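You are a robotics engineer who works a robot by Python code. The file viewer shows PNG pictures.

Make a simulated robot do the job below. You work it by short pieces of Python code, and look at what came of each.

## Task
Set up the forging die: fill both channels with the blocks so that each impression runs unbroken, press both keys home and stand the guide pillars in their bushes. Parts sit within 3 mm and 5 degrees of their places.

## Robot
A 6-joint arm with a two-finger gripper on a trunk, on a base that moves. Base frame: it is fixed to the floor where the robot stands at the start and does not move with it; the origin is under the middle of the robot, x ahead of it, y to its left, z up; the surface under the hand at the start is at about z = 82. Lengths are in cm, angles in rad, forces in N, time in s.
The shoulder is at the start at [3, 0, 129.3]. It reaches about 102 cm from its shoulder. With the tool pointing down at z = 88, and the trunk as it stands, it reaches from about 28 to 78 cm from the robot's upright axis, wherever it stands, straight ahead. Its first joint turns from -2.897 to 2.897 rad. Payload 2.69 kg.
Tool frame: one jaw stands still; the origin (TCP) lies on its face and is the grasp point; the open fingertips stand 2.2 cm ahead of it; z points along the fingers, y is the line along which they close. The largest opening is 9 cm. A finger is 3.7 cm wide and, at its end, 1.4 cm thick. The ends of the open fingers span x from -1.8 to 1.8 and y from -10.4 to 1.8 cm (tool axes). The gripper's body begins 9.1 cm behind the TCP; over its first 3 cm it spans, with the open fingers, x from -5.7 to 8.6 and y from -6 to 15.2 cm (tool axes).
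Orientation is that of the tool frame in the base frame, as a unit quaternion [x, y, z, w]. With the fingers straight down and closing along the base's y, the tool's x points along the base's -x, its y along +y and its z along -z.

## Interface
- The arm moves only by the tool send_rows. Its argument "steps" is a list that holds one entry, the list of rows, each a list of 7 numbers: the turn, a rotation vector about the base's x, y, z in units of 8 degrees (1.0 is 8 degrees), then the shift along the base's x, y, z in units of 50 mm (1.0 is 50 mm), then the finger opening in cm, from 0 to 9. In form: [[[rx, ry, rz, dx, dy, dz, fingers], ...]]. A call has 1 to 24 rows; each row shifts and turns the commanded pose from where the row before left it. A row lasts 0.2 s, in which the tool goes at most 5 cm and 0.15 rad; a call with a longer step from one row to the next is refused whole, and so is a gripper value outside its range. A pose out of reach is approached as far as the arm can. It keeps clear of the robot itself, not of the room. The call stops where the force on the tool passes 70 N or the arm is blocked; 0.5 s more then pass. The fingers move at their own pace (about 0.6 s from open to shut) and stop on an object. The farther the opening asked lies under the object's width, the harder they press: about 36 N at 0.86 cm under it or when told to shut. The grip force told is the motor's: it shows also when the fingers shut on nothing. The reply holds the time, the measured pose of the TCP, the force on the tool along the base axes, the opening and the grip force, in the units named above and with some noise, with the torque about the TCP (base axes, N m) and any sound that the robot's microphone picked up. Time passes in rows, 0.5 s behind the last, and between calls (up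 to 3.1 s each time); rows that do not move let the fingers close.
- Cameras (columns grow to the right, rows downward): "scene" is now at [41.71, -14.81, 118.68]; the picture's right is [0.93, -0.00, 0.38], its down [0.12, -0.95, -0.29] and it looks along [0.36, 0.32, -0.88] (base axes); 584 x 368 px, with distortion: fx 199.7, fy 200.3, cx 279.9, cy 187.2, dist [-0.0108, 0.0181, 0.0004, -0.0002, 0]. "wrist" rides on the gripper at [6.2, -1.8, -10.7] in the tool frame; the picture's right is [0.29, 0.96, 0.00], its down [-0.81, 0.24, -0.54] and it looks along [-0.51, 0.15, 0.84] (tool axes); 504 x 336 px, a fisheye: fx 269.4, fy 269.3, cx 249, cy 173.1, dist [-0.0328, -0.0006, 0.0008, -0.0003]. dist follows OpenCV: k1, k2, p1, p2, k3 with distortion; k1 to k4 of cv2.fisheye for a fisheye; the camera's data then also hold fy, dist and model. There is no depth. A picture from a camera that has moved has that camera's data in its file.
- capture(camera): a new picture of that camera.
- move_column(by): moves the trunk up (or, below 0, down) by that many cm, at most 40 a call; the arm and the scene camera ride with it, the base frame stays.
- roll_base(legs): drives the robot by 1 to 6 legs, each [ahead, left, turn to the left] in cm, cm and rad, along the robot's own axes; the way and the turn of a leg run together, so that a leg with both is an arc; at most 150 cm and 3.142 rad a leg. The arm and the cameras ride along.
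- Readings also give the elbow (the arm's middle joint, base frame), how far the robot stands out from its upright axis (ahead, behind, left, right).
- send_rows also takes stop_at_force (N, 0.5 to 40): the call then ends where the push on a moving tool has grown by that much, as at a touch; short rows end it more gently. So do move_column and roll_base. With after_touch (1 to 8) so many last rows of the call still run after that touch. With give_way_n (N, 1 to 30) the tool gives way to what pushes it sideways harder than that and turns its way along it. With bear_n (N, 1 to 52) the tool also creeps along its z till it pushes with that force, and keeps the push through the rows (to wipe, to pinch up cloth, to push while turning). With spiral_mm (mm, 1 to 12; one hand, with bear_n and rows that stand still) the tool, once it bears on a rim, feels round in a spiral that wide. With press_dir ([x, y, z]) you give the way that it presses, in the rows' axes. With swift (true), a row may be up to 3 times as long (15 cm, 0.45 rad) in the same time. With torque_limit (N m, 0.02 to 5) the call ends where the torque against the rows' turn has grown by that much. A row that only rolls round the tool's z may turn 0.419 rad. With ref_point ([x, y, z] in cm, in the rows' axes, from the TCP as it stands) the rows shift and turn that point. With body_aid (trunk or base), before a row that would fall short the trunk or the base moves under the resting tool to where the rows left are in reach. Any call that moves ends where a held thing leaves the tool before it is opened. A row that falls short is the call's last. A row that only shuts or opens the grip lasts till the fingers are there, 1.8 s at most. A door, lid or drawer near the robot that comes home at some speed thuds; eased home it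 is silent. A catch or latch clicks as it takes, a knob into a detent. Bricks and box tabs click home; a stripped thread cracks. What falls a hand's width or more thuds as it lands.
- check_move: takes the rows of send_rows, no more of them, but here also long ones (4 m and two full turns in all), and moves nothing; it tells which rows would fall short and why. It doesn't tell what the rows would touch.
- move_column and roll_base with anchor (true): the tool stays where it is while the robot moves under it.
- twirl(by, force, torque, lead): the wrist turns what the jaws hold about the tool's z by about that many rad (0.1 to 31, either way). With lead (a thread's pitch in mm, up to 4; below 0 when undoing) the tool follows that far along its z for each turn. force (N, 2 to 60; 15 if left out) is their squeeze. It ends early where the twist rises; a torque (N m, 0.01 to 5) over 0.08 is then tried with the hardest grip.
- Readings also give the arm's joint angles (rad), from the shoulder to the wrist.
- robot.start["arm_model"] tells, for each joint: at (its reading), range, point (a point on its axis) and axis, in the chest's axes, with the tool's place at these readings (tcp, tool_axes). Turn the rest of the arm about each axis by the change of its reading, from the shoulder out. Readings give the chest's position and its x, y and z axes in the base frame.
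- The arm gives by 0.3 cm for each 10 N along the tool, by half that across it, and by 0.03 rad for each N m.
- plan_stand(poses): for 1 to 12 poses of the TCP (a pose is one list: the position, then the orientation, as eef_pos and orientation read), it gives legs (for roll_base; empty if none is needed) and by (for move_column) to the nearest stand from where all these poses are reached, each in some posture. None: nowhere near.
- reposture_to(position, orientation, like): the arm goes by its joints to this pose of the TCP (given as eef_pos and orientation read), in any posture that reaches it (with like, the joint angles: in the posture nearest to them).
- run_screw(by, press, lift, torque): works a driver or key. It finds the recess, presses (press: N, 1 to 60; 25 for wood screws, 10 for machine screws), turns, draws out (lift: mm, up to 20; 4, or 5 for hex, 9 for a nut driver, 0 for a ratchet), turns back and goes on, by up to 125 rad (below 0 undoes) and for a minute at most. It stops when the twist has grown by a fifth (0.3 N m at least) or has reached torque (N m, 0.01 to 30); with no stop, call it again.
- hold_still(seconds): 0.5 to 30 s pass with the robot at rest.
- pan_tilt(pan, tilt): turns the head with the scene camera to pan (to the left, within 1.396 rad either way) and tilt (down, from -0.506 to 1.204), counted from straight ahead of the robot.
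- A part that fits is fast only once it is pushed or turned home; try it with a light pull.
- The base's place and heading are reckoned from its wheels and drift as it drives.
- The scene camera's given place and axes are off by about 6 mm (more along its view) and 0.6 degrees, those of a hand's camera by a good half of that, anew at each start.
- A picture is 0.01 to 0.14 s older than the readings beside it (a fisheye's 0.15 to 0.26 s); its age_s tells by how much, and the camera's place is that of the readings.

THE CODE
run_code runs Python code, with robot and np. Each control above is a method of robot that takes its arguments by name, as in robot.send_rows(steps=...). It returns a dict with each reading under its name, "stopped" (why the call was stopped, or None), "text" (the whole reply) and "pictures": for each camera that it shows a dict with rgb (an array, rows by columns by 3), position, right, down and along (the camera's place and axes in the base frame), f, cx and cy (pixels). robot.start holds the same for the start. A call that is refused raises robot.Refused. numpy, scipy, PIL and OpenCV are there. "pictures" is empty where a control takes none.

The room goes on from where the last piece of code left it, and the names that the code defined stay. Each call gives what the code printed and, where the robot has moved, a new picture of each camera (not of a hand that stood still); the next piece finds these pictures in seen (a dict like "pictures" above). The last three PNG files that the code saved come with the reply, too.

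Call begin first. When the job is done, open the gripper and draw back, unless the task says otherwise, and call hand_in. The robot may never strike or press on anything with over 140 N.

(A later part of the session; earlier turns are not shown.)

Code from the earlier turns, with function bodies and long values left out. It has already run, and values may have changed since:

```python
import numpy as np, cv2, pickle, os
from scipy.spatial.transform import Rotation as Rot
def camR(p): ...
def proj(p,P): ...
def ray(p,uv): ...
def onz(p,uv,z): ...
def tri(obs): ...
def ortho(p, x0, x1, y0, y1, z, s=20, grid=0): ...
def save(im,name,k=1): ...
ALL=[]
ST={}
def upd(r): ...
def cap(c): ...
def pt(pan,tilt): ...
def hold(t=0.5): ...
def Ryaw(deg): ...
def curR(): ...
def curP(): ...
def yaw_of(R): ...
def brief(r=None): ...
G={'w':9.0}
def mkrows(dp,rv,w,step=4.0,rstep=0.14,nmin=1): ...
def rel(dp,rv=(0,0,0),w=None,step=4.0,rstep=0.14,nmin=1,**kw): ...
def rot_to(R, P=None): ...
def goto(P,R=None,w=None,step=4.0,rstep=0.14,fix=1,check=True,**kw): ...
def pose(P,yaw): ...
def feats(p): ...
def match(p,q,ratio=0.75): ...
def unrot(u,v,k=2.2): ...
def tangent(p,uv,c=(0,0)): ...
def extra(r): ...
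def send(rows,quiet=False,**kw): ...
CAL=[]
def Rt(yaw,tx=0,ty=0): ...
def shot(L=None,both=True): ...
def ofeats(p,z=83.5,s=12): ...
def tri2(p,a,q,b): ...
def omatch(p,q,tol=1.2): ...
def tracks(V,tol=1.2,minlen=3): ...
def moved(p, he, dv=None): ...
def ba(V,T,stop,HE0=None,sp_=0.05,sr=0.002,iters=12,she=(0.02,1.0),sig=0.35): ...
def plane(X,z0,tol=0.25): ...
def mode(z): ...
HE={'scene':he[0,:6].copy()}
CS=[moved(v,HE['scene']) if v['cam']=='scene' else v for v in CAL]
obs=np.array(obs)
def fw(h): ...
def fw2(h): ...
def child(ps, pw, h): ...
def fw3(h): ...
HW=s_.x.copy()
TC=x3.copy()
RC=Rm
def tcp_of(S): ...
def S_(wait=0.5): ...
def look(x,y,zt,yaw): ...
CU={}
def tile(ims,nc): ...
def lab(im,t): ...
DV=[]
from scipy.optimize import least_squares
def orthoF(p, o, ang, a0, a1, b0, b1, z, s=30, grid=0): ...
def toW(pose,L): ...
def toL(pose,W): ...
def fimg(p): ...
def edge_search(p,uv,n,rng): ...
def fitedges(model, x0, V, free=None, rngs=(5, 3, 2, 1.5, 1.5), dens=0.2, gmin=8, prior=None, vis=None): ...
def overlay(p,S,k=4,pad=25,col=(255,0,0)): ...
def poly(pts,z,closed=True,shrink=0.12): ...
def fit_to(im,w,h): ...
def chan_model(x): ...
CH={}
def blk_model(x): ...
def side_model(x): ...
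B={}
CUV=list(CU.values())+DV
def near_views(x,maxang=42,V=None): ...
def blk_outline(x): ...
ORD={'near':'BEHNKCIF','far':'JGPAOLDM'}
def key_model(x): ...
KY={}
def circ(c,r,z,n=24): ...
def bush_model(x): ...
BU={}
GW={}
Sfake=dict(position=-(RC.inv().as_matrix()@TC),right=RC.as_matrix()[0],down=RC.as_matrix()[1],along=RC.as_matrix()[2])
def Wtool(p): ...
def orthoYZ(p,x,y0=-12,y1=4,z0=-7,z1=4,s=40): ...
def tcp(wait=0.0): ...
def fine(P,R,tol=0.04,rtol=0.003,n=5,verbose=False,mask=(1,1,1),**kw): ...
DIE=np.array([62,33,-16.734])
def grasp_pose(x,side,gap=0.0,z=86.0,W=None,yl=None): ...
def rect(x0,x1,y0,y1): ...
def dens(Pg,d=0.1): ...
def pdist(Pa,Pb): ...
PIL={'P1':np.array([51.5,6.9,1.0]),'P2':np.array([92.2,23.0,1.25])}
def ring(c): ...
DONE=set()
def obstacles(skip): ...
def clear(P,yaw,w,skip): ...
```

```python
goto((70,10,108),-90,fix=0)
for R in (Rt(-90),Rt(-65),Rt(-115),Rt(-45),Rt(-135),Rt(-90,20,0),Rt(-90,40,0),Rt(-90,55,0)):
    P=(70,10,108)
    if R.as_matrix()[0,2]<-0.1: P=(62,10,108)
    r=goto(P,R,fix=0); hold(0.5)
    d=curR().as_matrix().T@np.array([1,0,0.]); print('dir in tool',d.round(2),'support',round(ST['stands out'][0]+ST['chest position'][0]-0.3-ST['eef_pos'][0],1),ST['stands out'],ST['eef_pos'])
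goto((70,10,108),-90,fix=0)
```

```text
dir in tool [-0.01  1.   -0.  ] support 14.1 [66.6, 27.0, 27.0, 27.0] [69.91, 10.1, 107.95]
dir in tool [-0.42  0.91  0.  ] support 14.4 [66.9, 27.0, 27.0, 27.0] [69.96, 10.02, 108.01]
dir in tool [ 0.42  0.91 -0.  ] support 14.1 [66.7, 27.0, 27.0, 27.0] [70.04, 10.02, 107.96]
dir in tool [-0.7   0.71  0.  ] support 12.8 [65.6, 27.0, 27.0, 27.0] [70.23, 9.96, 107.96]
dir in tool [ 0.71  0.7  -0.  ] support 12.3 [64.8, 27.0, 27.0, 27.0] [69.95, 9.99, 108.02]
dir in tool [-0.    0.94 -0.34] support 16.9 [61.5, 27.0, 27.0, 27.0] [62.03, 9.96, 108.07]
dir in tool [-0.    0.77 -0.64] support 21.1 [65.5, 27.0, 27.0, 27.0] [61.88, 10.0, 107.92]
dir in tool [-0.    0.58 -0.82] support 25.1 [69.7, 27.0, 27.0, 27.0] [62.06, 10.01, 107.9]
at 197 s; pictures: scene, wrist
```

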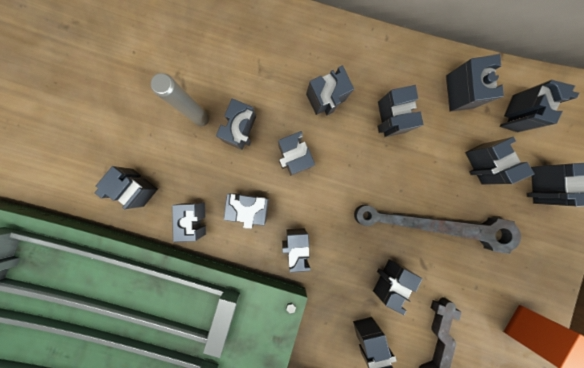

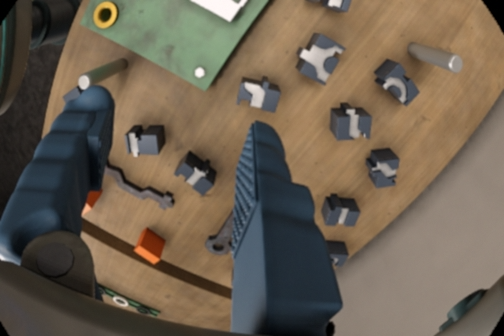

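```python
def clear(P,yaw,w,skip):
    tp=(P[0],P[1],yaw+180)
    parts={'fixed':(rect(-1.85,1.85,-1.9,0),2.2),'moving':(rect(-1.85,1.85,w,w+2.4),2.2),'upper':(rect(-2.6,2.6,-3.5,w+2),-2.4),'head':(rect(-4.4,4.4,-14.4,-5.5),-5),'body':(rect(-5.7,8.6,-15.2,6),-9.1)}
    out=[]
    for pn,(pg,zt) in parts.items():
        for n,(og,zo) in obstacles(skip).items():
            if n=='die': zo=85.0
            if zo>P[2]-zt-0.5 and np.linalg.norm(og.mean(0)-P[:2])<60:
                d=pdist(toW(tp,pg),og)
                if d<1.5: out.append((pn,n,round(d,1)))
    return out
def both(wait=0.0):
    S=S_(wait); W=child(S,cap('wrist'),HW); G['S']=S; G['W']=W; return S,W
def blk_wire(x,H=4.0):
    top=blk_model(x); o=toW(x,np.array([(a,b,x[5]) for a,b in blk_outline(x)])); o2=o-[0,0,H]
    return np.concatenate([top,np.stack([o,o2],1),top-[0,0,H]])
def chk(P,R):
    R=Ryaw(R) if np.isscalar(R) else R
    r=robot.check_move(steps=[mkrows(np.array(P)-curP(),rot_to(R,P),G['w'],8,0.3)]); return r['text']
n='B'; side=1
P,yw=grasp_pose(B[n],side,0.4); print(P,yw)
goto((58,-5,100),yw,w=6.5,fix=0)
print(chk((P[0],P[1],98),yw))
goto((P[0],P[1],98),yw,fix=0); brief()
print(chk(P,yw))
```

```text
[47.178  -2.3458 86.    ] -143.21676350869808
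every row is in reach
t 199.6 pos [47.05, -2.23, 98.06] yaw -143.38 z-axis [ 0.003 -0.001 -1.   ] F [-0.8, -0.4, -0.2] T [0.01, 0.01, -0.03] w 6.5 g 0.0  
every row is in reach
at 200 s; pictures: scene, wrist
```

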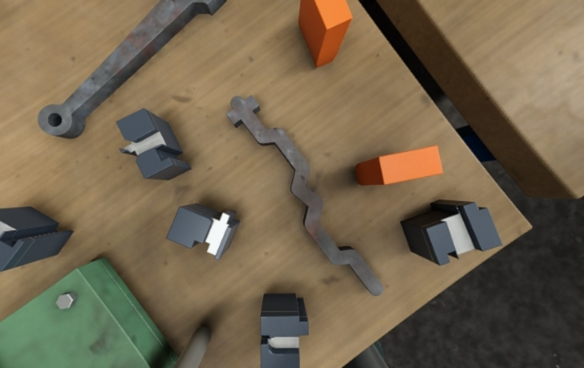

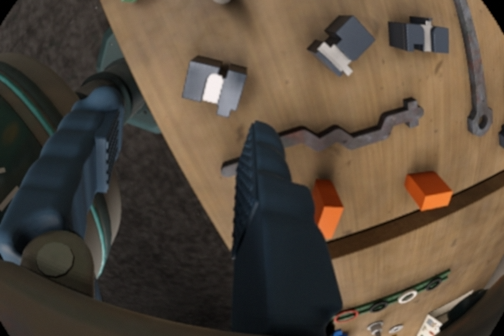

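```python
goto((P[0],P[1],89.5),yw,fix=0,stop_at_force=8); print(fine((P[0],P[1],89.5),yw,tol=0.08,rtol=0.006)); brief()
S,W=both(0.5)
x=B[n].copy(); x[3:5]+=0.1
save(overlay(W,blk_wire(x),6,60),'a.png')
xw,med,N=fitedges(blk_model,B[n],[W],free=[0,1,2],rngs=(4,2,1.5)); print(toL(B[n],xw[:2]),xw[2]-B[n][2],med,N)
```

```text
(array([-0.0683, -0.0289,  0.005 ]), array([ 0.0053, -0.001 ,  0.0025]))
t 205.0 pos [47.23, -2.26, 89.35] yaw -143.42 z-axis [-0.    -0.006 -1.   ] F [0.1, 0.5, -0.4] T [-0.03, 0.0, -0.01] w 6.5 g 0.1  
[0.7291 5.6014] 74.15445068515895 7.89547422224713e-08 2
at 206 s; pictures: scene, wrist, a.png
```

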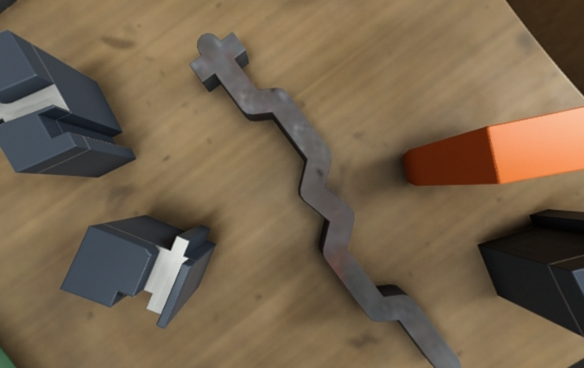

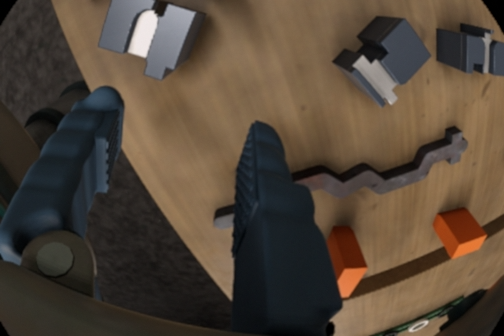

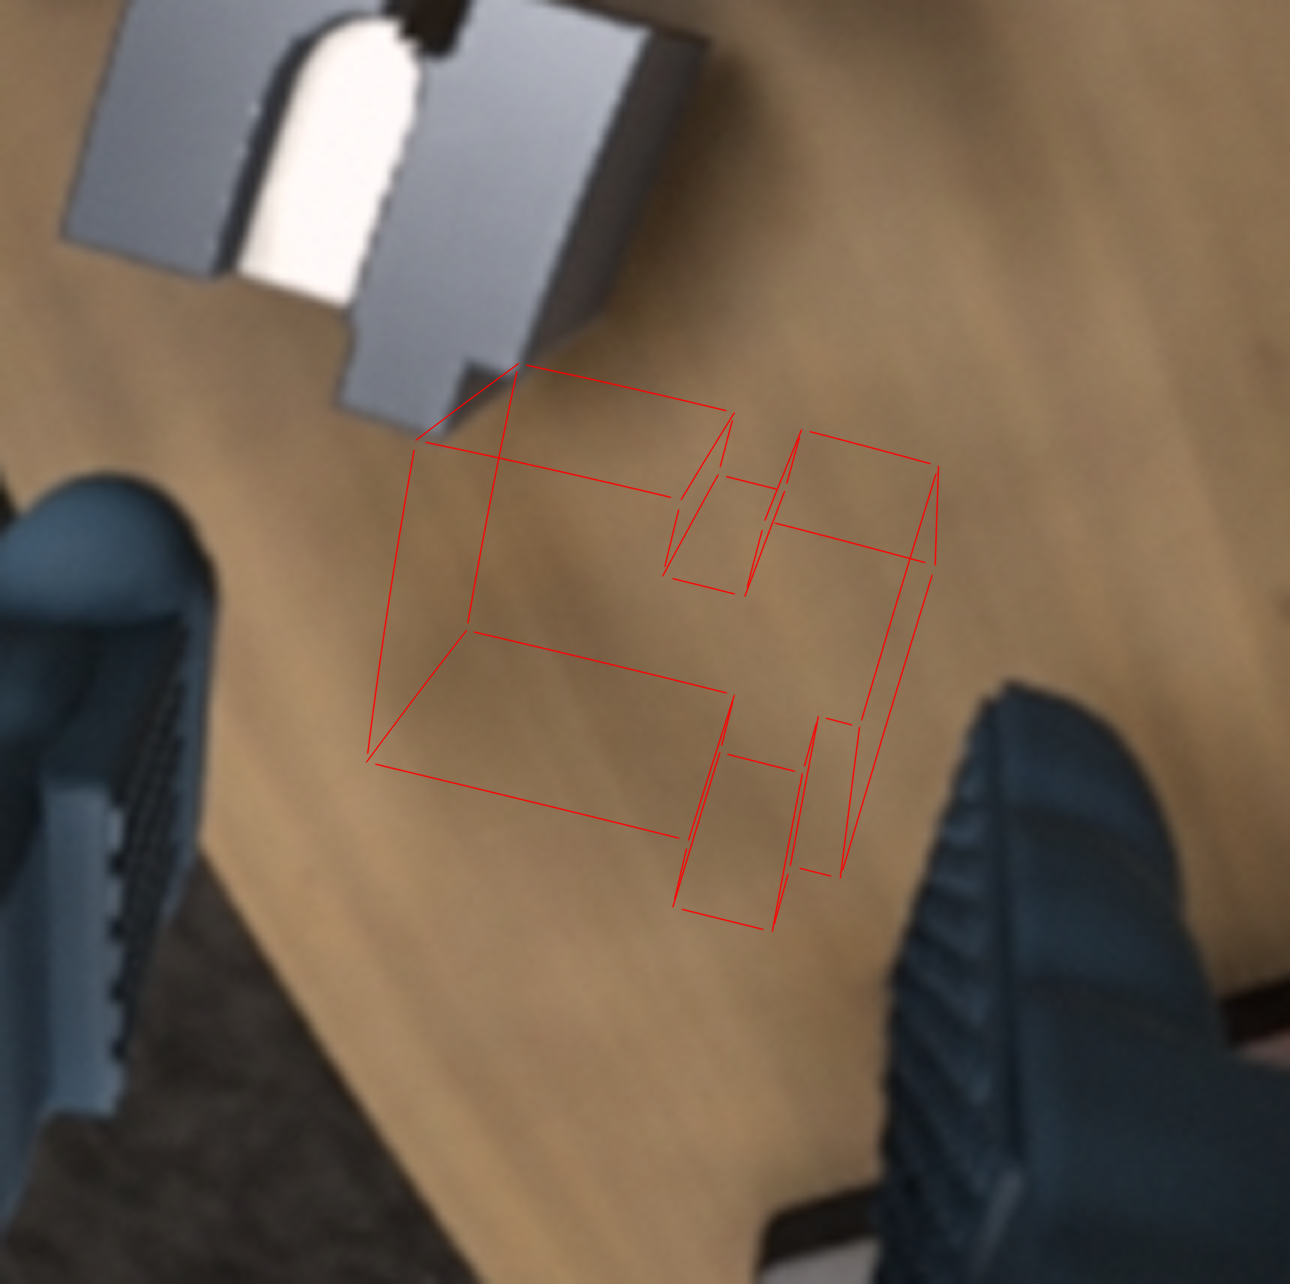

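```python
def draw_all(p,k=3,extra=()):
    im=cv2.resize(p['rgb'],None,fx=k,fy=k,interpolation=cv2.INTER_CUBIC)
    SS=[blk_model(x) for x in B.values()]+[key_model(x) for x in KY.values()]+[chan_model(x) for x in CH.values()]+list(extra)
    for S_s in SS:
        D=S_s.reshape(-1,3)-p['position']
        if ((D@p['along'])/np.linalg.norm(D,axis=1)).min()<0.45: continue
        T_=np.linspace(0,1,8)[None,:,None]; uv=proj(p,S_s[:,:1]*(1-T_)+S_s[:,1:]*T_)
        for l in uv: cv2.polylines(im,[np.round(((l+.5)*k-.5)*16).astype(np.int32)],False,(255,0,0),1,cv2.LINE_AA,4)
    return im
save(draw_all(W),'a.png'); save(draw_all(S),'b.png')
print(W['position'],W['along'],ALL[-1]['position'],ALL[-1]['along'],ALL[-1]['age_s'])
print(S['position'],tcp_of(S)[0])
```

```text
[ 51.5468   2.867  100.7232] [-0.316  -0.4408 -0.8401] [ 51.07   2.95 100.15] [-0.3199 -0.4341 -0.8421] 0.186
[ 54.2445 -11.1599  95.6232] [47.2269 -2.3536 89.4989]
at 206 s; pictures: a.png, b.png
```

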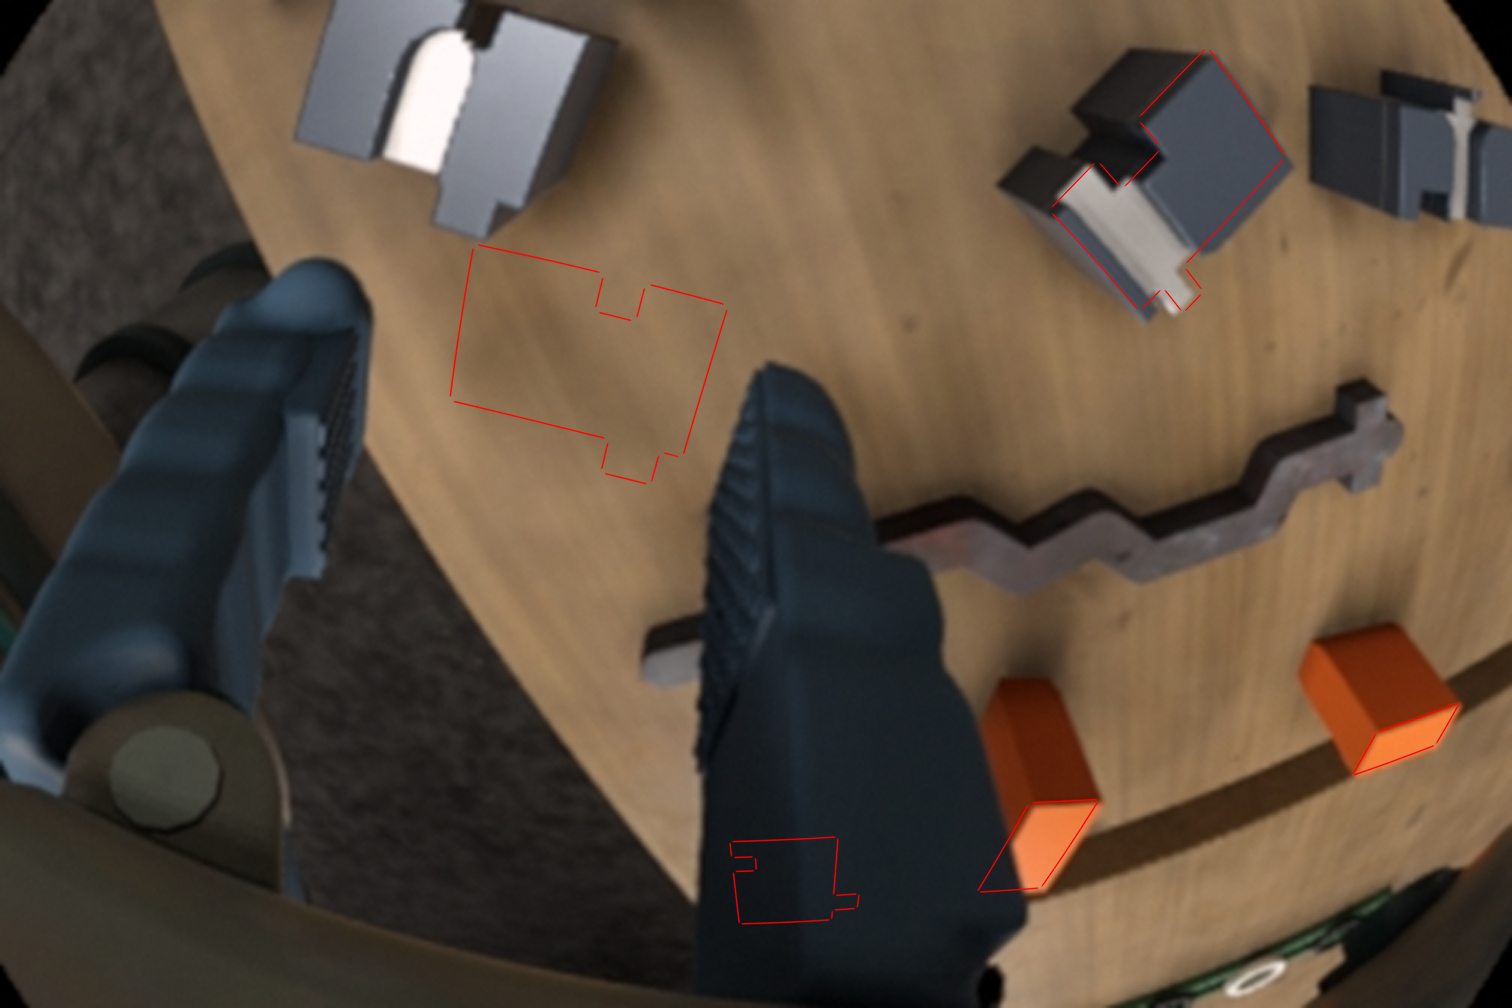

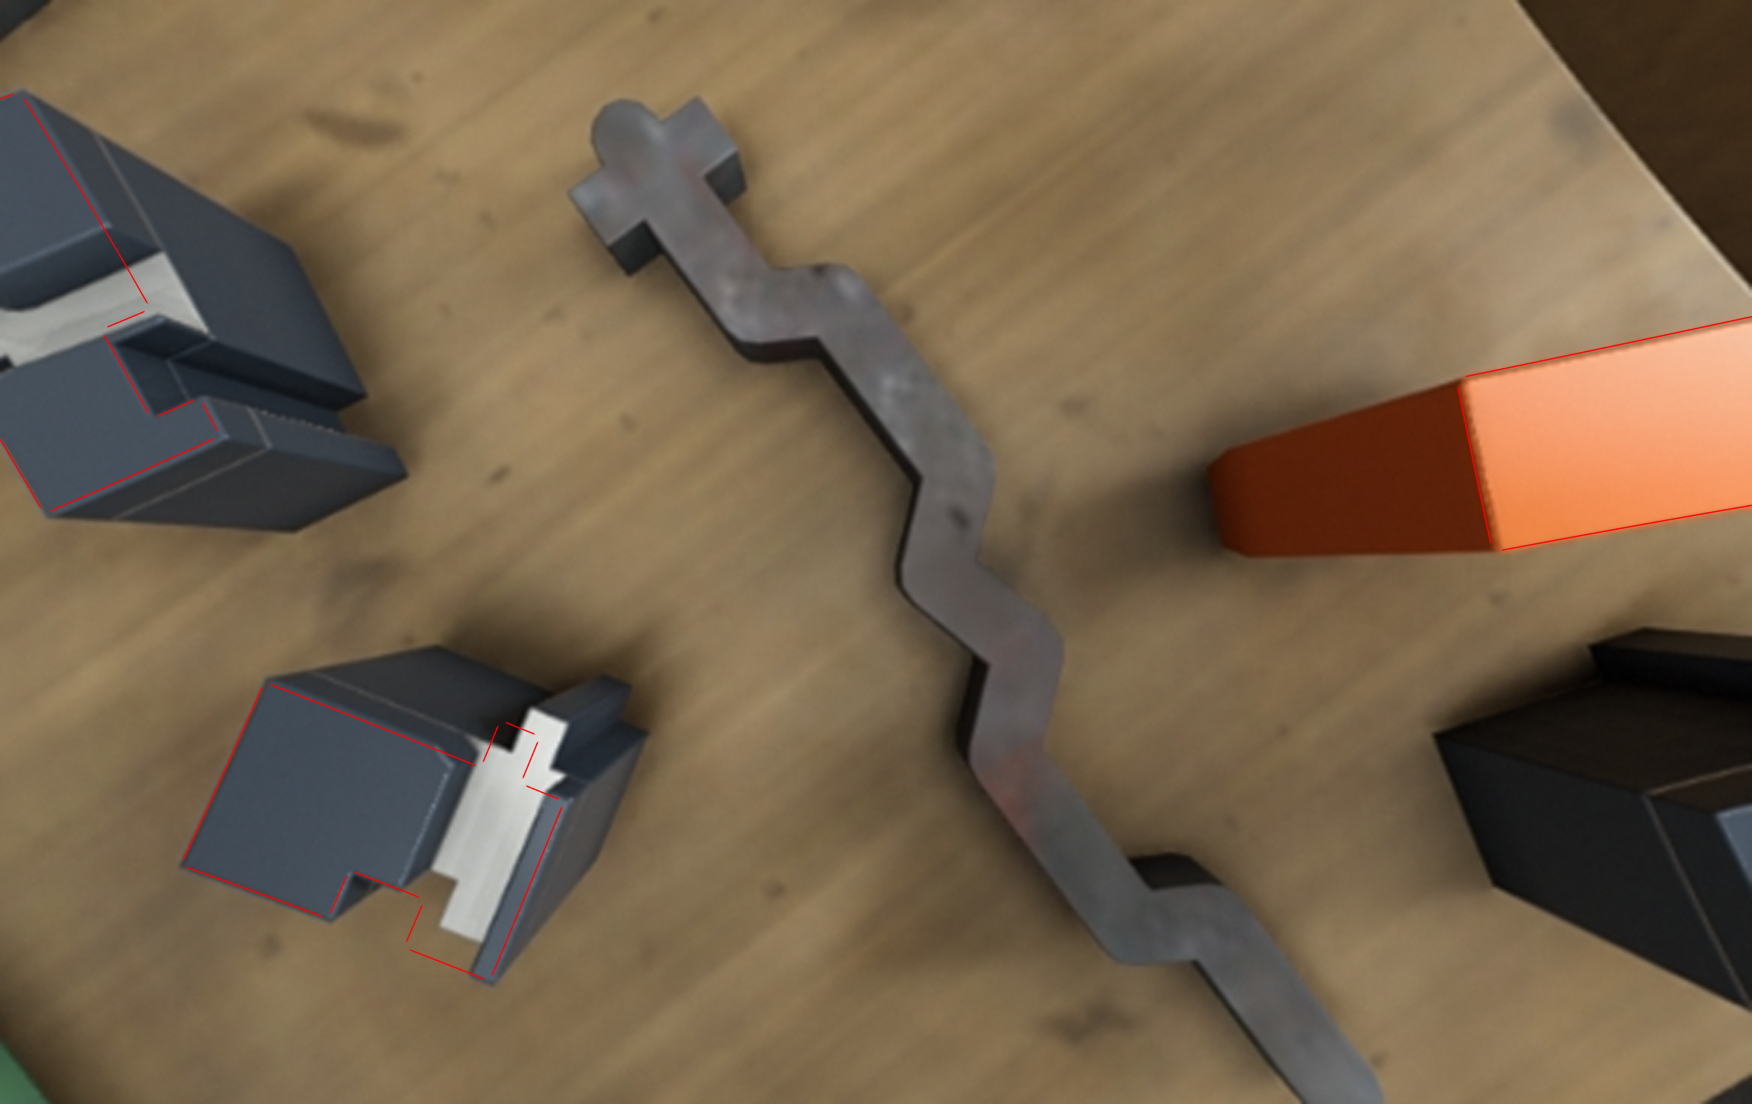

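```python
goto((P[0],P[1],99),yw,fix=0,stop_at_force=8); brief()
S1,W1=both(0.5)
save(draw_all(W1),'a.png')
goto((58,-5,100),yw,fix=0)
S2=look(50,3,99,170); brief(); save(draw_all(S2),'b.png')
```

```text
t 210.0 pos [47.11, -2.45, 99.21] yaw -142.80 z-axis [-0.001 -0.004 -1.   ] F [-0.9, 0.1, -0.2] T [-0.01, -0.01, 0.01] w 6.5 g 0.1  
t 221.2 pos [52.04, 14.43, 99.22] yaw 170.01 z-axis [ 0.009 -0.007 -1.   ] F [0.6, 0.4, -0.1] T [0.04, 0.02, 0.04] w 6.5 g 0.0  
   | mean force: [-0.19, 0.07, 0.08]
at 221 s; pictures: scene, wrist, a.png, b.png
```

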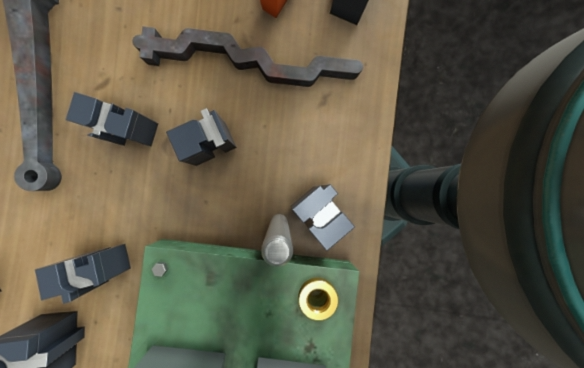

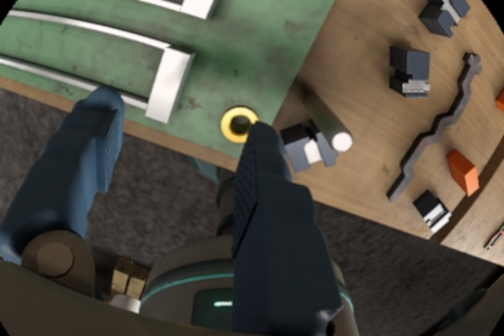

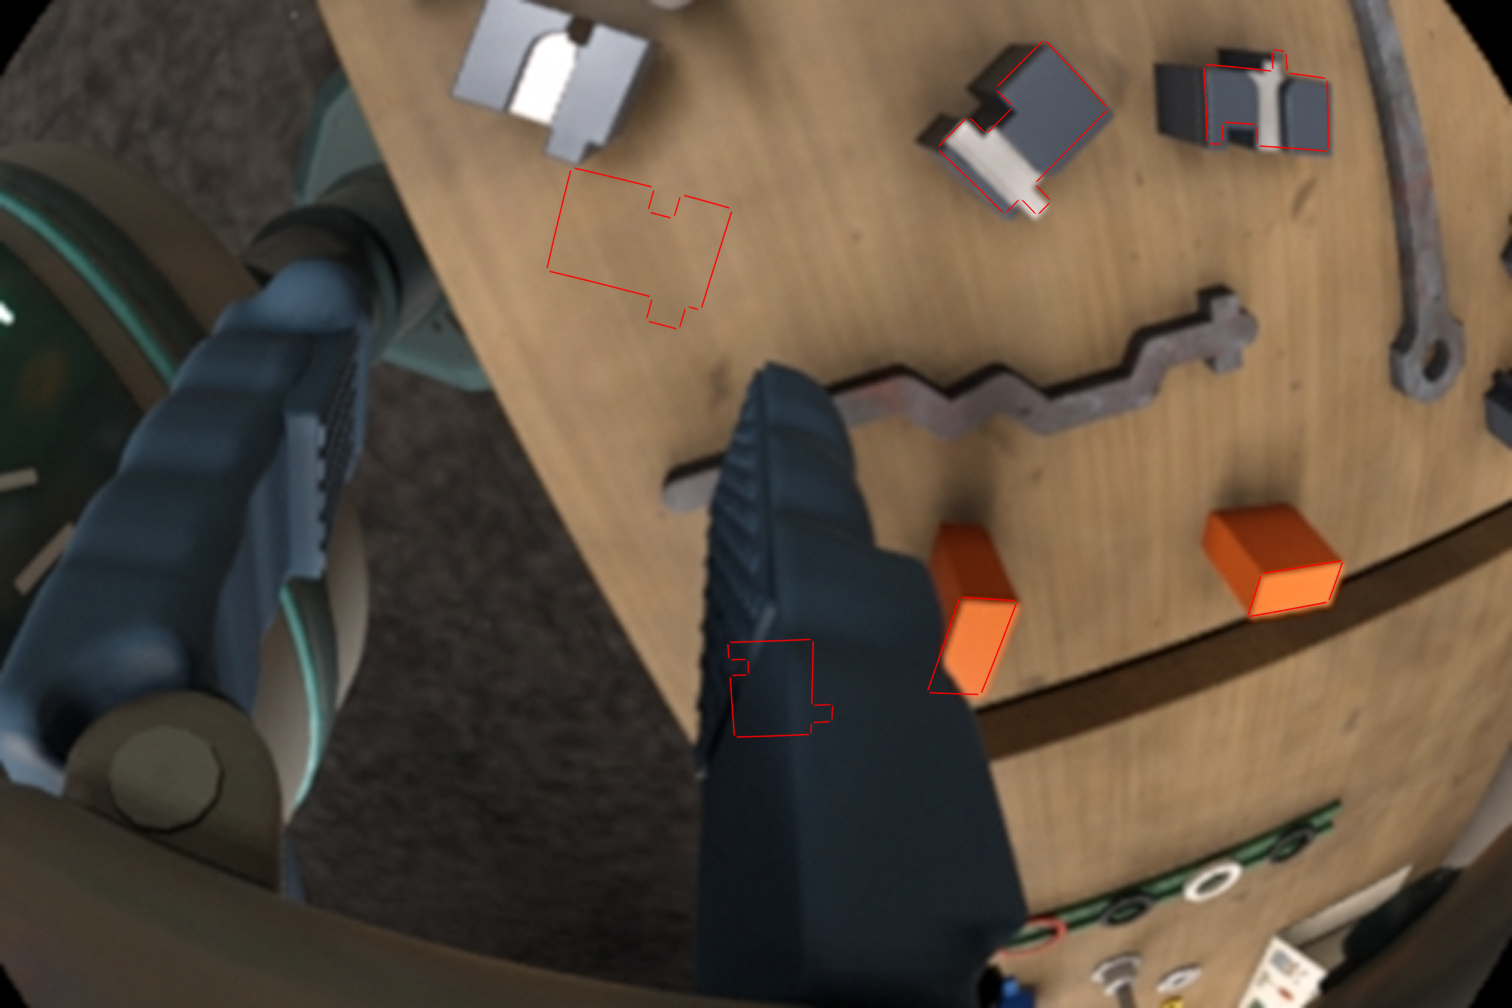

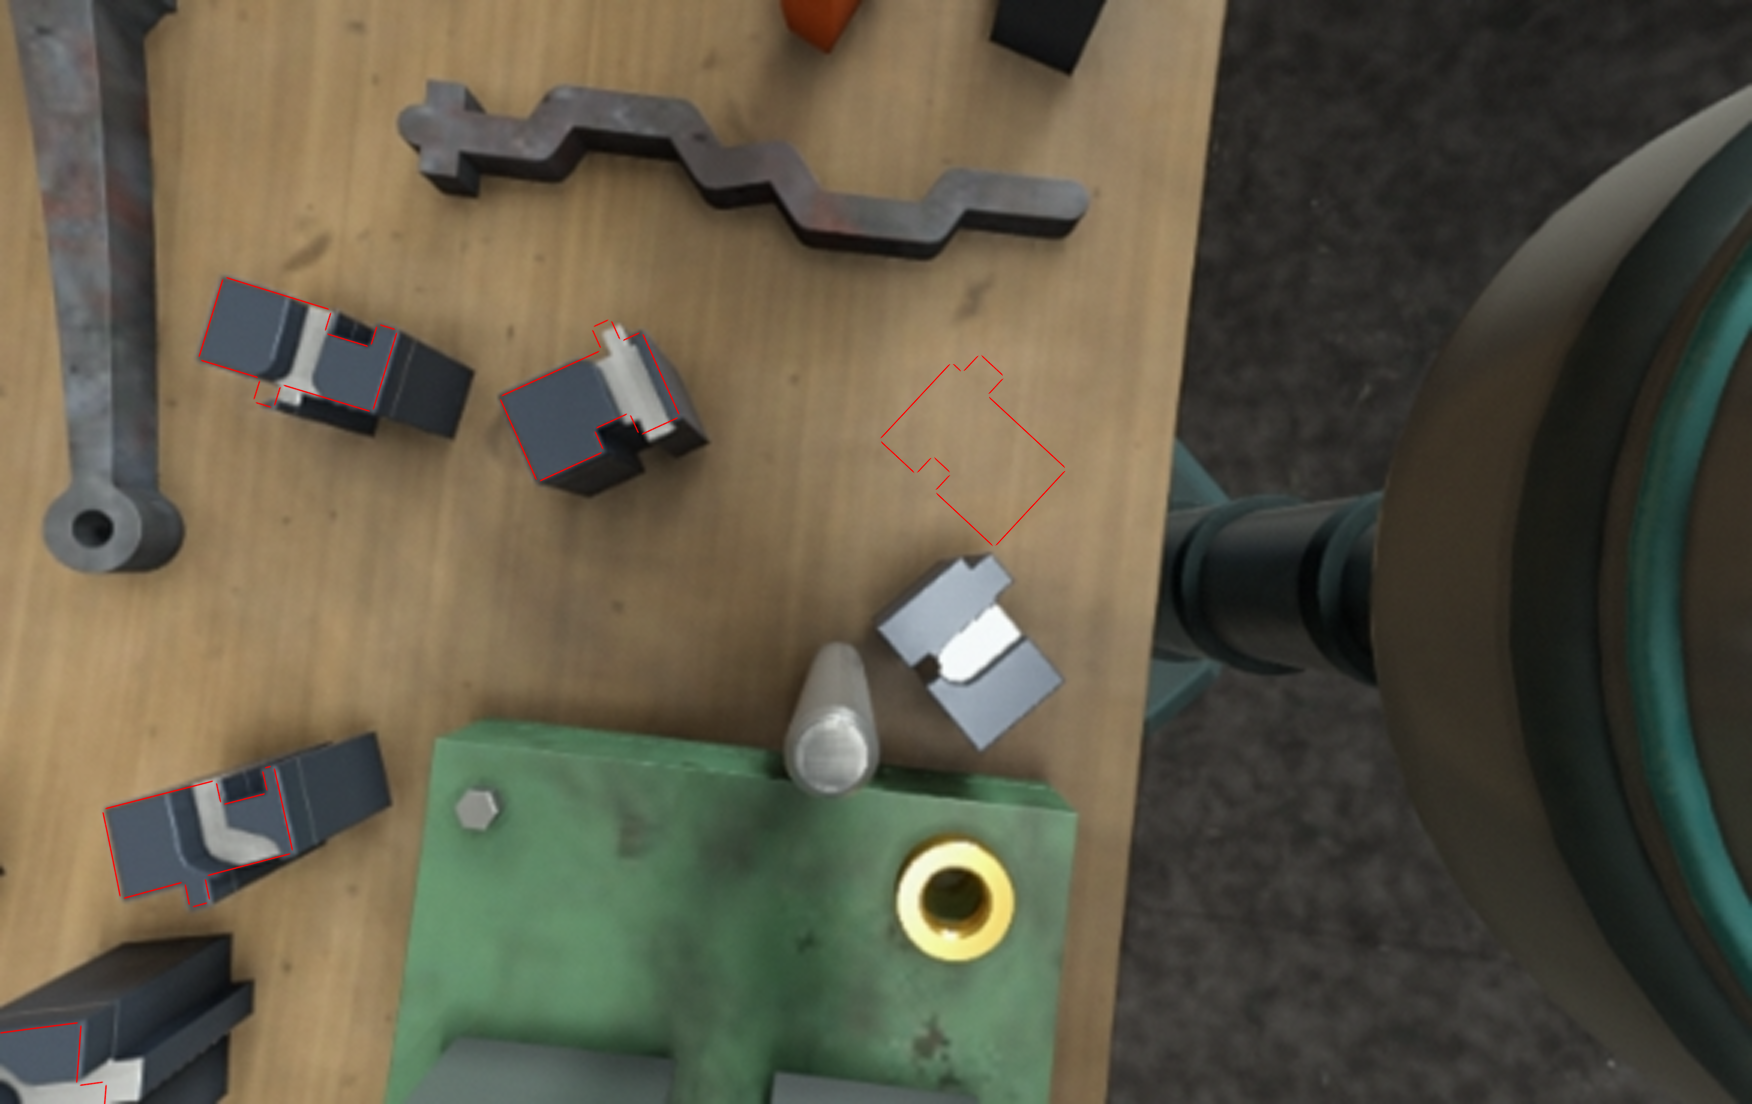

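```python
def from_corners(p,n,g1,g2,t1,t2):
    c=[onz(p,np.array(q),B[n][5])[:2] for q in (g1,g2,t1,t2)]; ey=(c[0]+c[1]-c[2]-c[3]); x=B[n].copy(); x[:2]=np.mean(c,0); x[2]=np.degrees(np.arctan2(-ey[0],ey[1])); return x
def refit(n,V,x0=None,rngs=(3,2,1.5),free=(0,1,2)):
    x0=B[n] if x0 is None else x0
    return fitedges(blk_model,x0,V,free=free,rngs=rngs,dens=0.08,prior=[1,1,10]+[.2]*9)
x0=from_corners(S2,'B',(878/3,628/3),(981/3,749/3),(962/3,559/3),(1063/3,680/3))
x,med,N=refit('B',[S2],x0); print(x[:3],med,N); B['B']=x
def pil_model(x): return circ(x,x[2],x[3],16)
c=onz(S2,(832/3,752/3),93.0); print(c)
print(tri([(S2,(833/3,757/3)),(DV[0],(259/1.6,390/1.6)),(CU['C'],(437,358))]))
for side in (1,-1):
    P,yw=grasp_pose(B['B'],side,0.3); d=P[:2]-(17.5,10.2)
    print(side,P,yw,np.linalg.norm(d),clear(P,yw,6.2,'B'), toL((P[0],P[1],yw+180),PIL['P1'][:2]))
save(overlay(S2,blk_model(x),8,40),'a.png')
```

```text
[ 46.9386   6.5874 -60.0796] 0.10385607506791672 220
[51.3152  6.8446 93.    ]
(array([51.3581,  6.8564, 92.8909]), [2.1171713649183412, 1.9107685348802401, 2.588122678285929])
1 [48.0444  3.8978 86.    ] -150.07961498100855 31.18781211297009 [('moving', 'die', 0.1), ('upper', 'P1', 0.9)] [4.4925 0.8784]
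-1 [45.1687  8.8947 86.    ] 29.920385018991446 27.69949027505595 [('fixed', 'die', 0.8), ('upper', 'P1', 0.9)] [-4.4925  4.8869]
at 221 s; pictures: a.png
```

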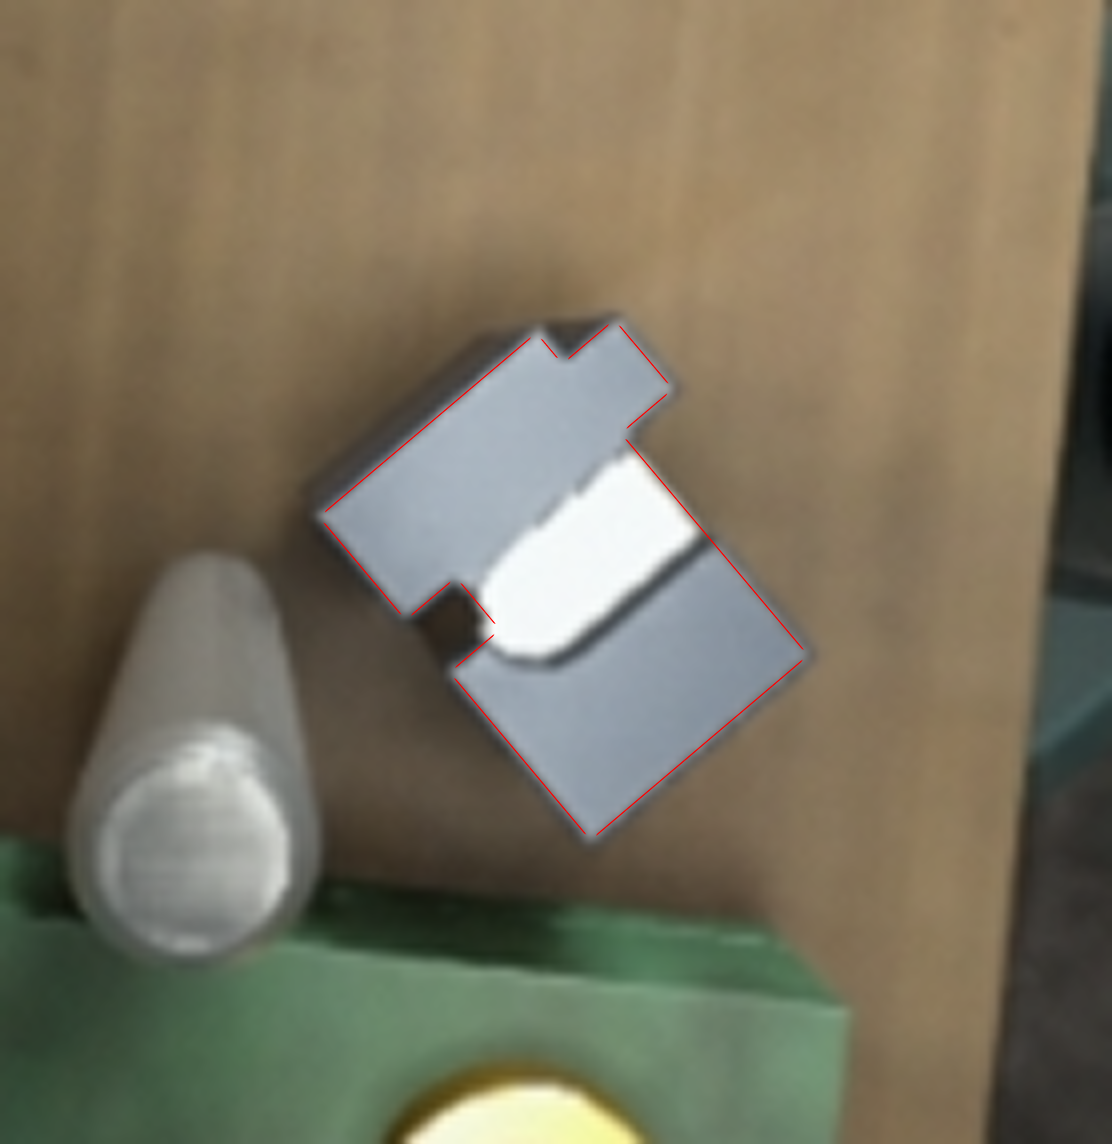

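```python
PIL['P1']=np.array([51.35,6.86,0.95])
def clear(P,yaw,w,skip):
    tp=(P[0],P[1],yaw+180)
    parts={'fixed':(rect(-1.85,1.85,-1.8,0),2.2),'moving':(rect(-1.85,1.85,w,w+1.9),2.2),'upper':(rect(-2.0,2.0,-3.0,w+1.9),-2.4),'head':(rect(-4.4,4.4,-14.4,-5.5),-5),'body':(rect(-5.7,8.6,-15.2,6),-9.1)}
    out=[]
    for pn,(pg,zt) in parts.items():
        for n,(og,zo) in obstacles(skip).items():
            if n=='die': zo=85.0
            if zo>P[2]-zt-0.5 and np.linalg.norm(og.mean(0)-P[:2])<60:
                d=pdist(toW(tp,pg),og)
                if d<1.5: out.append((pn,n,round(d,1)))
    return out
def wvis(p,P,ii):
    uv=proj(p,P); return (uv[:,0]>135)&(uv[:,0]<246)|(uv[:,1]<80)
def verify(n,img='a.png'):
    S,W=both(0.5)
    xw,med,N=fitedges(blk_model,B[n],[W],free=[0,1,2],rngs=(5,3,2,1.5),dens=0.08,prior=[1,1,10]+[.2]*9,vis=wvis)
    d=toL(B[n],xw[:2]); print('verify',n,'shift',d.round(2),'turn %.1f med %.2f N %d'%(xw[2]-B[n][2],med,N))
    if img: save(overlay(W,blk_model(B[n]),5,50),img)
    return np.linalg.norm(d)<0.3 and abs(xw[2]-B[n][2])<3 and N>120 and med<0.5
n='B'; side=1
P,yw=grasp_pose(B[n],side,0.35,86.2,yl=-0.6); print(P,yw,clear(P,yw,6.1,n))
goto((P[0]+2,P[1],99),yw,w=6.1,fix=0); goto((P[0],P[1],97),yw,fix=0); fine((P[0],P[1],97),yw,tol=0.12,rtol=0.008)
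goto((P[0],P[1],89.5),yw,fix=0,stop_at_force=4); print(fine((P[0],P[1],89.5),yw,tol=0.08,rtol=0.006)); brief()
print(verify(n))
```

```text
[47.8814  3.7463 86.2   ] -150.07961498100855 [('moving', 'die', 0.7)]
   > out of reach, approached as far as the arm can: row 1 (row 1: joint 3 at its end (1 is at the shoulder); short by 0.8 cm and 0.0 rad)
   > out of reach, approached as far as the arm can: row 1 (row 1: joint 3 at its end (1 is at the shoulder); short by 0.6 cm and 0.0 rad)
   > out of reach, approached as far as the arm can: row 1 (row 1: joint 3 at its end (1 is at the shoulder); short by 0.5 cm and 0.0 rad)
   > out of reach, approached as far as the arm can: row 1 (row 1: joint 3 at its end (1 is at the shoulder); short by 0.6 cm and 0.0 rad)
   > out of reach, approached as far as the arm can: row 1 (row 1: joint 3 at its end (1 is at the shoulder); short by 0.4 cm and 0.0 rad)
   > out of reach, approached as far as the arm can: row 1 (row 1: joint 3 at its end (1 is at the shoulder); short by 0.4 cm and 0.0 rad)
(array([-0.0304, -0.0496, -0.0227]), array([0.0046, 0.0049, 0.0029]))
t 237.1 pos [47.91, 3.77, 89.45] yaw -150.34 z-axis [ 0.005 -0.005 -1.   ] F [0.0, -0.7, 0.2] T [0.02, 0.02, -0.03] w 6.1 g 0.0  
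verify B shift [ 0.21 -0.11] turn -1.2 med 0.30 N 184
True
at 238 s; pictures: scene, wrist, a.png
```

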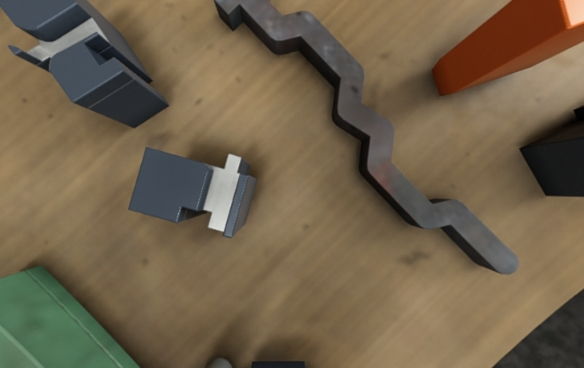

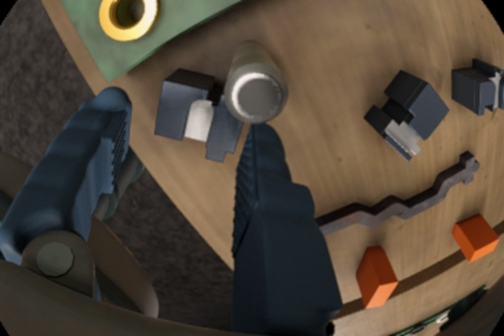

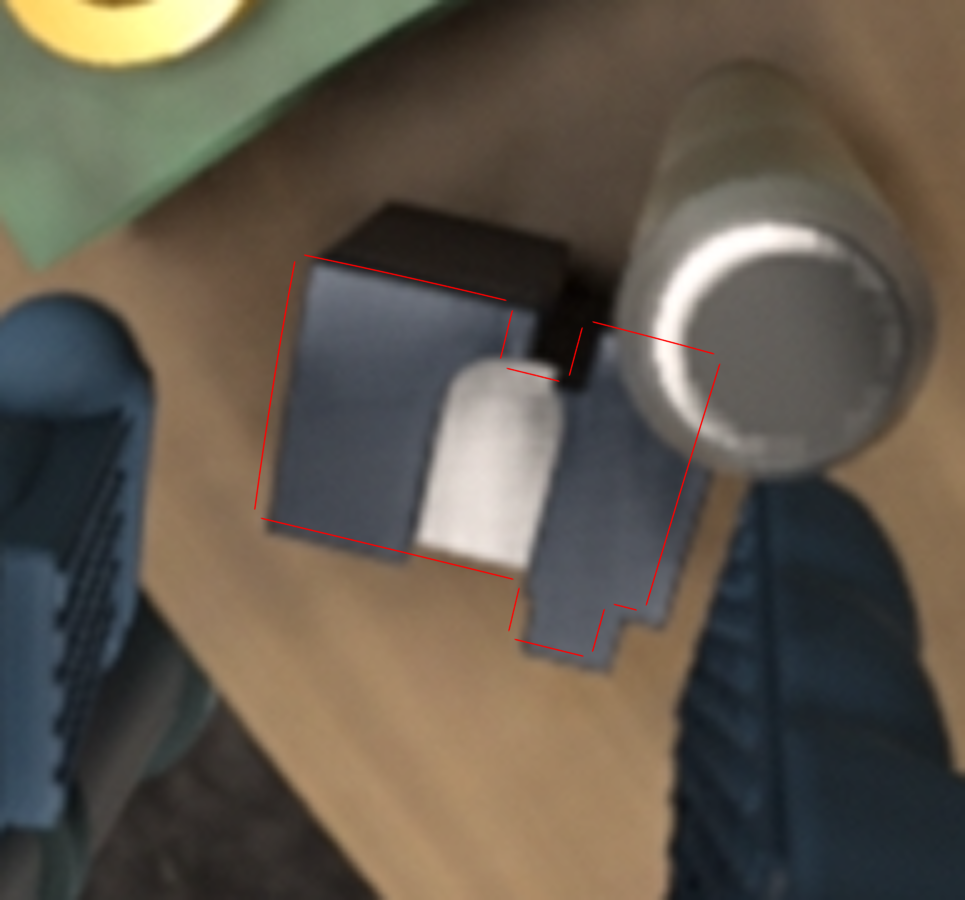

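```python
def fw4(h,rot=True):
    D=Rot.from_rotvec(h[9:12] if rot else [0,0,0]).as_matrix(); c=np.array([70,10,82]); Wp=(obs[:,1:4]-c)@D.T+c+h[6:9]
    return np.concatenate([(proj(child(CS[i-1],CAL[i],h[:6]),Wp[obs[:,0]==i])-obs[obs[:,0]==i,4:6]).ravel() for i in range(1,len(CAL),2)])
s1=least_squares(lambda h:fw4(h,False),np.r_[HW,0,0,0],loss='cauchy',f_scale=0.5); print(s1.x,np.median(np.abs(s1.fun)))
s2=least_squares(fw4,np.r_[HW,np.zeros(6)],loss='cauchy',f_scale=0.5); print(s2.x,np.median(np.abs(s2.fun)))
o=0
for i in range(1,len(CAL),2):
    m=(obs[:,0]==i).sum(); e=s1.fun[o:o+2*m].reshape(-1,2); e2=s2.fun[o:o+2*m].reshape(-1,2); o+=2*m; print(i,np.median(e,0).round(2),np.median(e2,0).round(2))
for h in (s1.x,s2.x):
    print(child(Sfake,GW[9],h[:6])['position'])
```

```text
[-0.3853  0.5291 -1.8095 -6.1394 12.9277 -5.2497 -0.0076 -0.1571  0.0101] 0.21842127067841943
[-0.3854  0.529  -1.8093 -6.1442 12.9232 -5.2493 -0.009  -0.1564  0.0084 -0.0004 -0.0003 -0.0003] 0.21882232129286194
1 [-0.08  0.06] [-0.08  0.07]
3 [-0.05  0.01] [-0.04 -0.  ]
5 [ 0.03 -0.01] [0.02 0.03]
7 [ 0.05 -0.07] [ 0.05 -0.07]
9 [ 0.02 -0.06] [-0.   -0.05]
11 [-0.01 -0.03] [-0.01 -0.03]
13 [-0.01 -0.05] [-0.01 -0.06]
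15 [-0.03 -0.06] [-0.03 -0.08]
17 [-0.01  0.15] [-0.01  0.15]
19 [-0.05 -0.01] [-0.05  0.01]
21 [0.06 0.07] [0.06 0.07]
23 [ 0.04 -0.01] [ 0.04 -0.01]
25 [-0.03  0.01] [-0.02  0.01]
27 [ 0.06 -0.06] [ 0.04 -0.03]
29 [-0.19 -0.12] [-0.17 -0.12]
31 [-0.11 -0.01] [-0.1  -0.01]
33 [0.19 0.05] [0.18 0.05]
[  6.5464  -1.6553 -11.2706]
[  6.5511  -1.6508 -11.2703]
at 238 s; pictures: none, as the robot has not moved
```

```python
HW=s1.x[:6].copy(); DL=s1.x[6:9].copy()
for D_ in (B,KY,BU,PIL):
    for k in D_: D_[k]=D_[k].copy(); D_[k][:2]+=DL[:2]
DIE=np.array([62+DL[0],33+DL[1],-16.734])
for p in CUV+[c for c in CS if c['cam']=='scene']+[S2]:
    if 'pos0' not in p: p['pos0']=p['position'].copy(); p['position']=p['position']+DL
def chan_model(x):
    ang,c,hw,b1,t1,z1,b0,t0,z0,tc,tw,tl,ri,ro,zr=x
    S=[poly([(c-hw,b1),(c+tc-tw/2,b1),(c+tc-tw/2,b1-tl),(c+tc+tw/2,b1-tl),(c+tc+tw/2,b1),(c+hw,b1),(c+hw,b1+t1),(c-hw,b1+t1)],z1),
       poly([(c-hw,b0),(c+hw,b0),(c+hw,b0-t0),(c-hw,b0-t0)],z0)]
    for a in (c-ri,c+ri,c-ro,c+ro): S.append(np.array([[(a,-9,zr),(a,13,zr)]]))
    return toW((DIE[0],DIE[1],ang),np.concatenate(S))
def S_(wait=0.5):
    if wait: hold(wait)
    q=moved(cap('scene'),HE['scene']); q['pos0']=q['position'].copy(); q['position']=q['position']+DL; return q
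def tcp_of(S):
    Rc=camR(S).T; return S['pos0']+Rc@TC, Rot.from_matrix(Rc)*RC
def child(ps,pw,h):
    R=camR(ps).T; o=ps.get('pos0',ps['position'])+R@h[3:6]; R=R@Rot.from_rotvec(h[:3]).as_matrix()
    q={k:pw[k] for k in('rgb','f','fy','cx','cy','dist','model','eef','cam','pt','width','id') if k in pw}
    q.update(position=o,right=R[:,0],down=R[:,1],along=R[:,2]); return q
ok=verify('B'); print(ok)
if ok:
    P,yw=grasp_pose(B['B'],1,0.3,86.2,yl=-0.6)
    fine((P[0],P[1],89.5),yw,tol=0.08,rtol=0.006)
    r=goto(P,yw,fix=0,stop_at_force=4); brief()
    S,W=both(0.5); print(tcp_of(S)[0],P); save(overlay(W,blk_model(B['B']),5,60),'b.png')
```

```text
verify B shift [ 0.   -0.01] turn -1.3 med 0.34 N 184
True
t 241.9 pos [47.97, 3.46, 86.13] yaw -150.09 z-axis [-0.001 -0.002 -1.   ] F [-0.2, -0.7, -0.1] T [0.02, -0.02, -0.01] w 6.1 g 0.0  
[47.8849  3.4588 86.1012] [47.8489  3.6326 86.2   ]
at 242 s; pictures: scene, wrist, a.png, b.png
```

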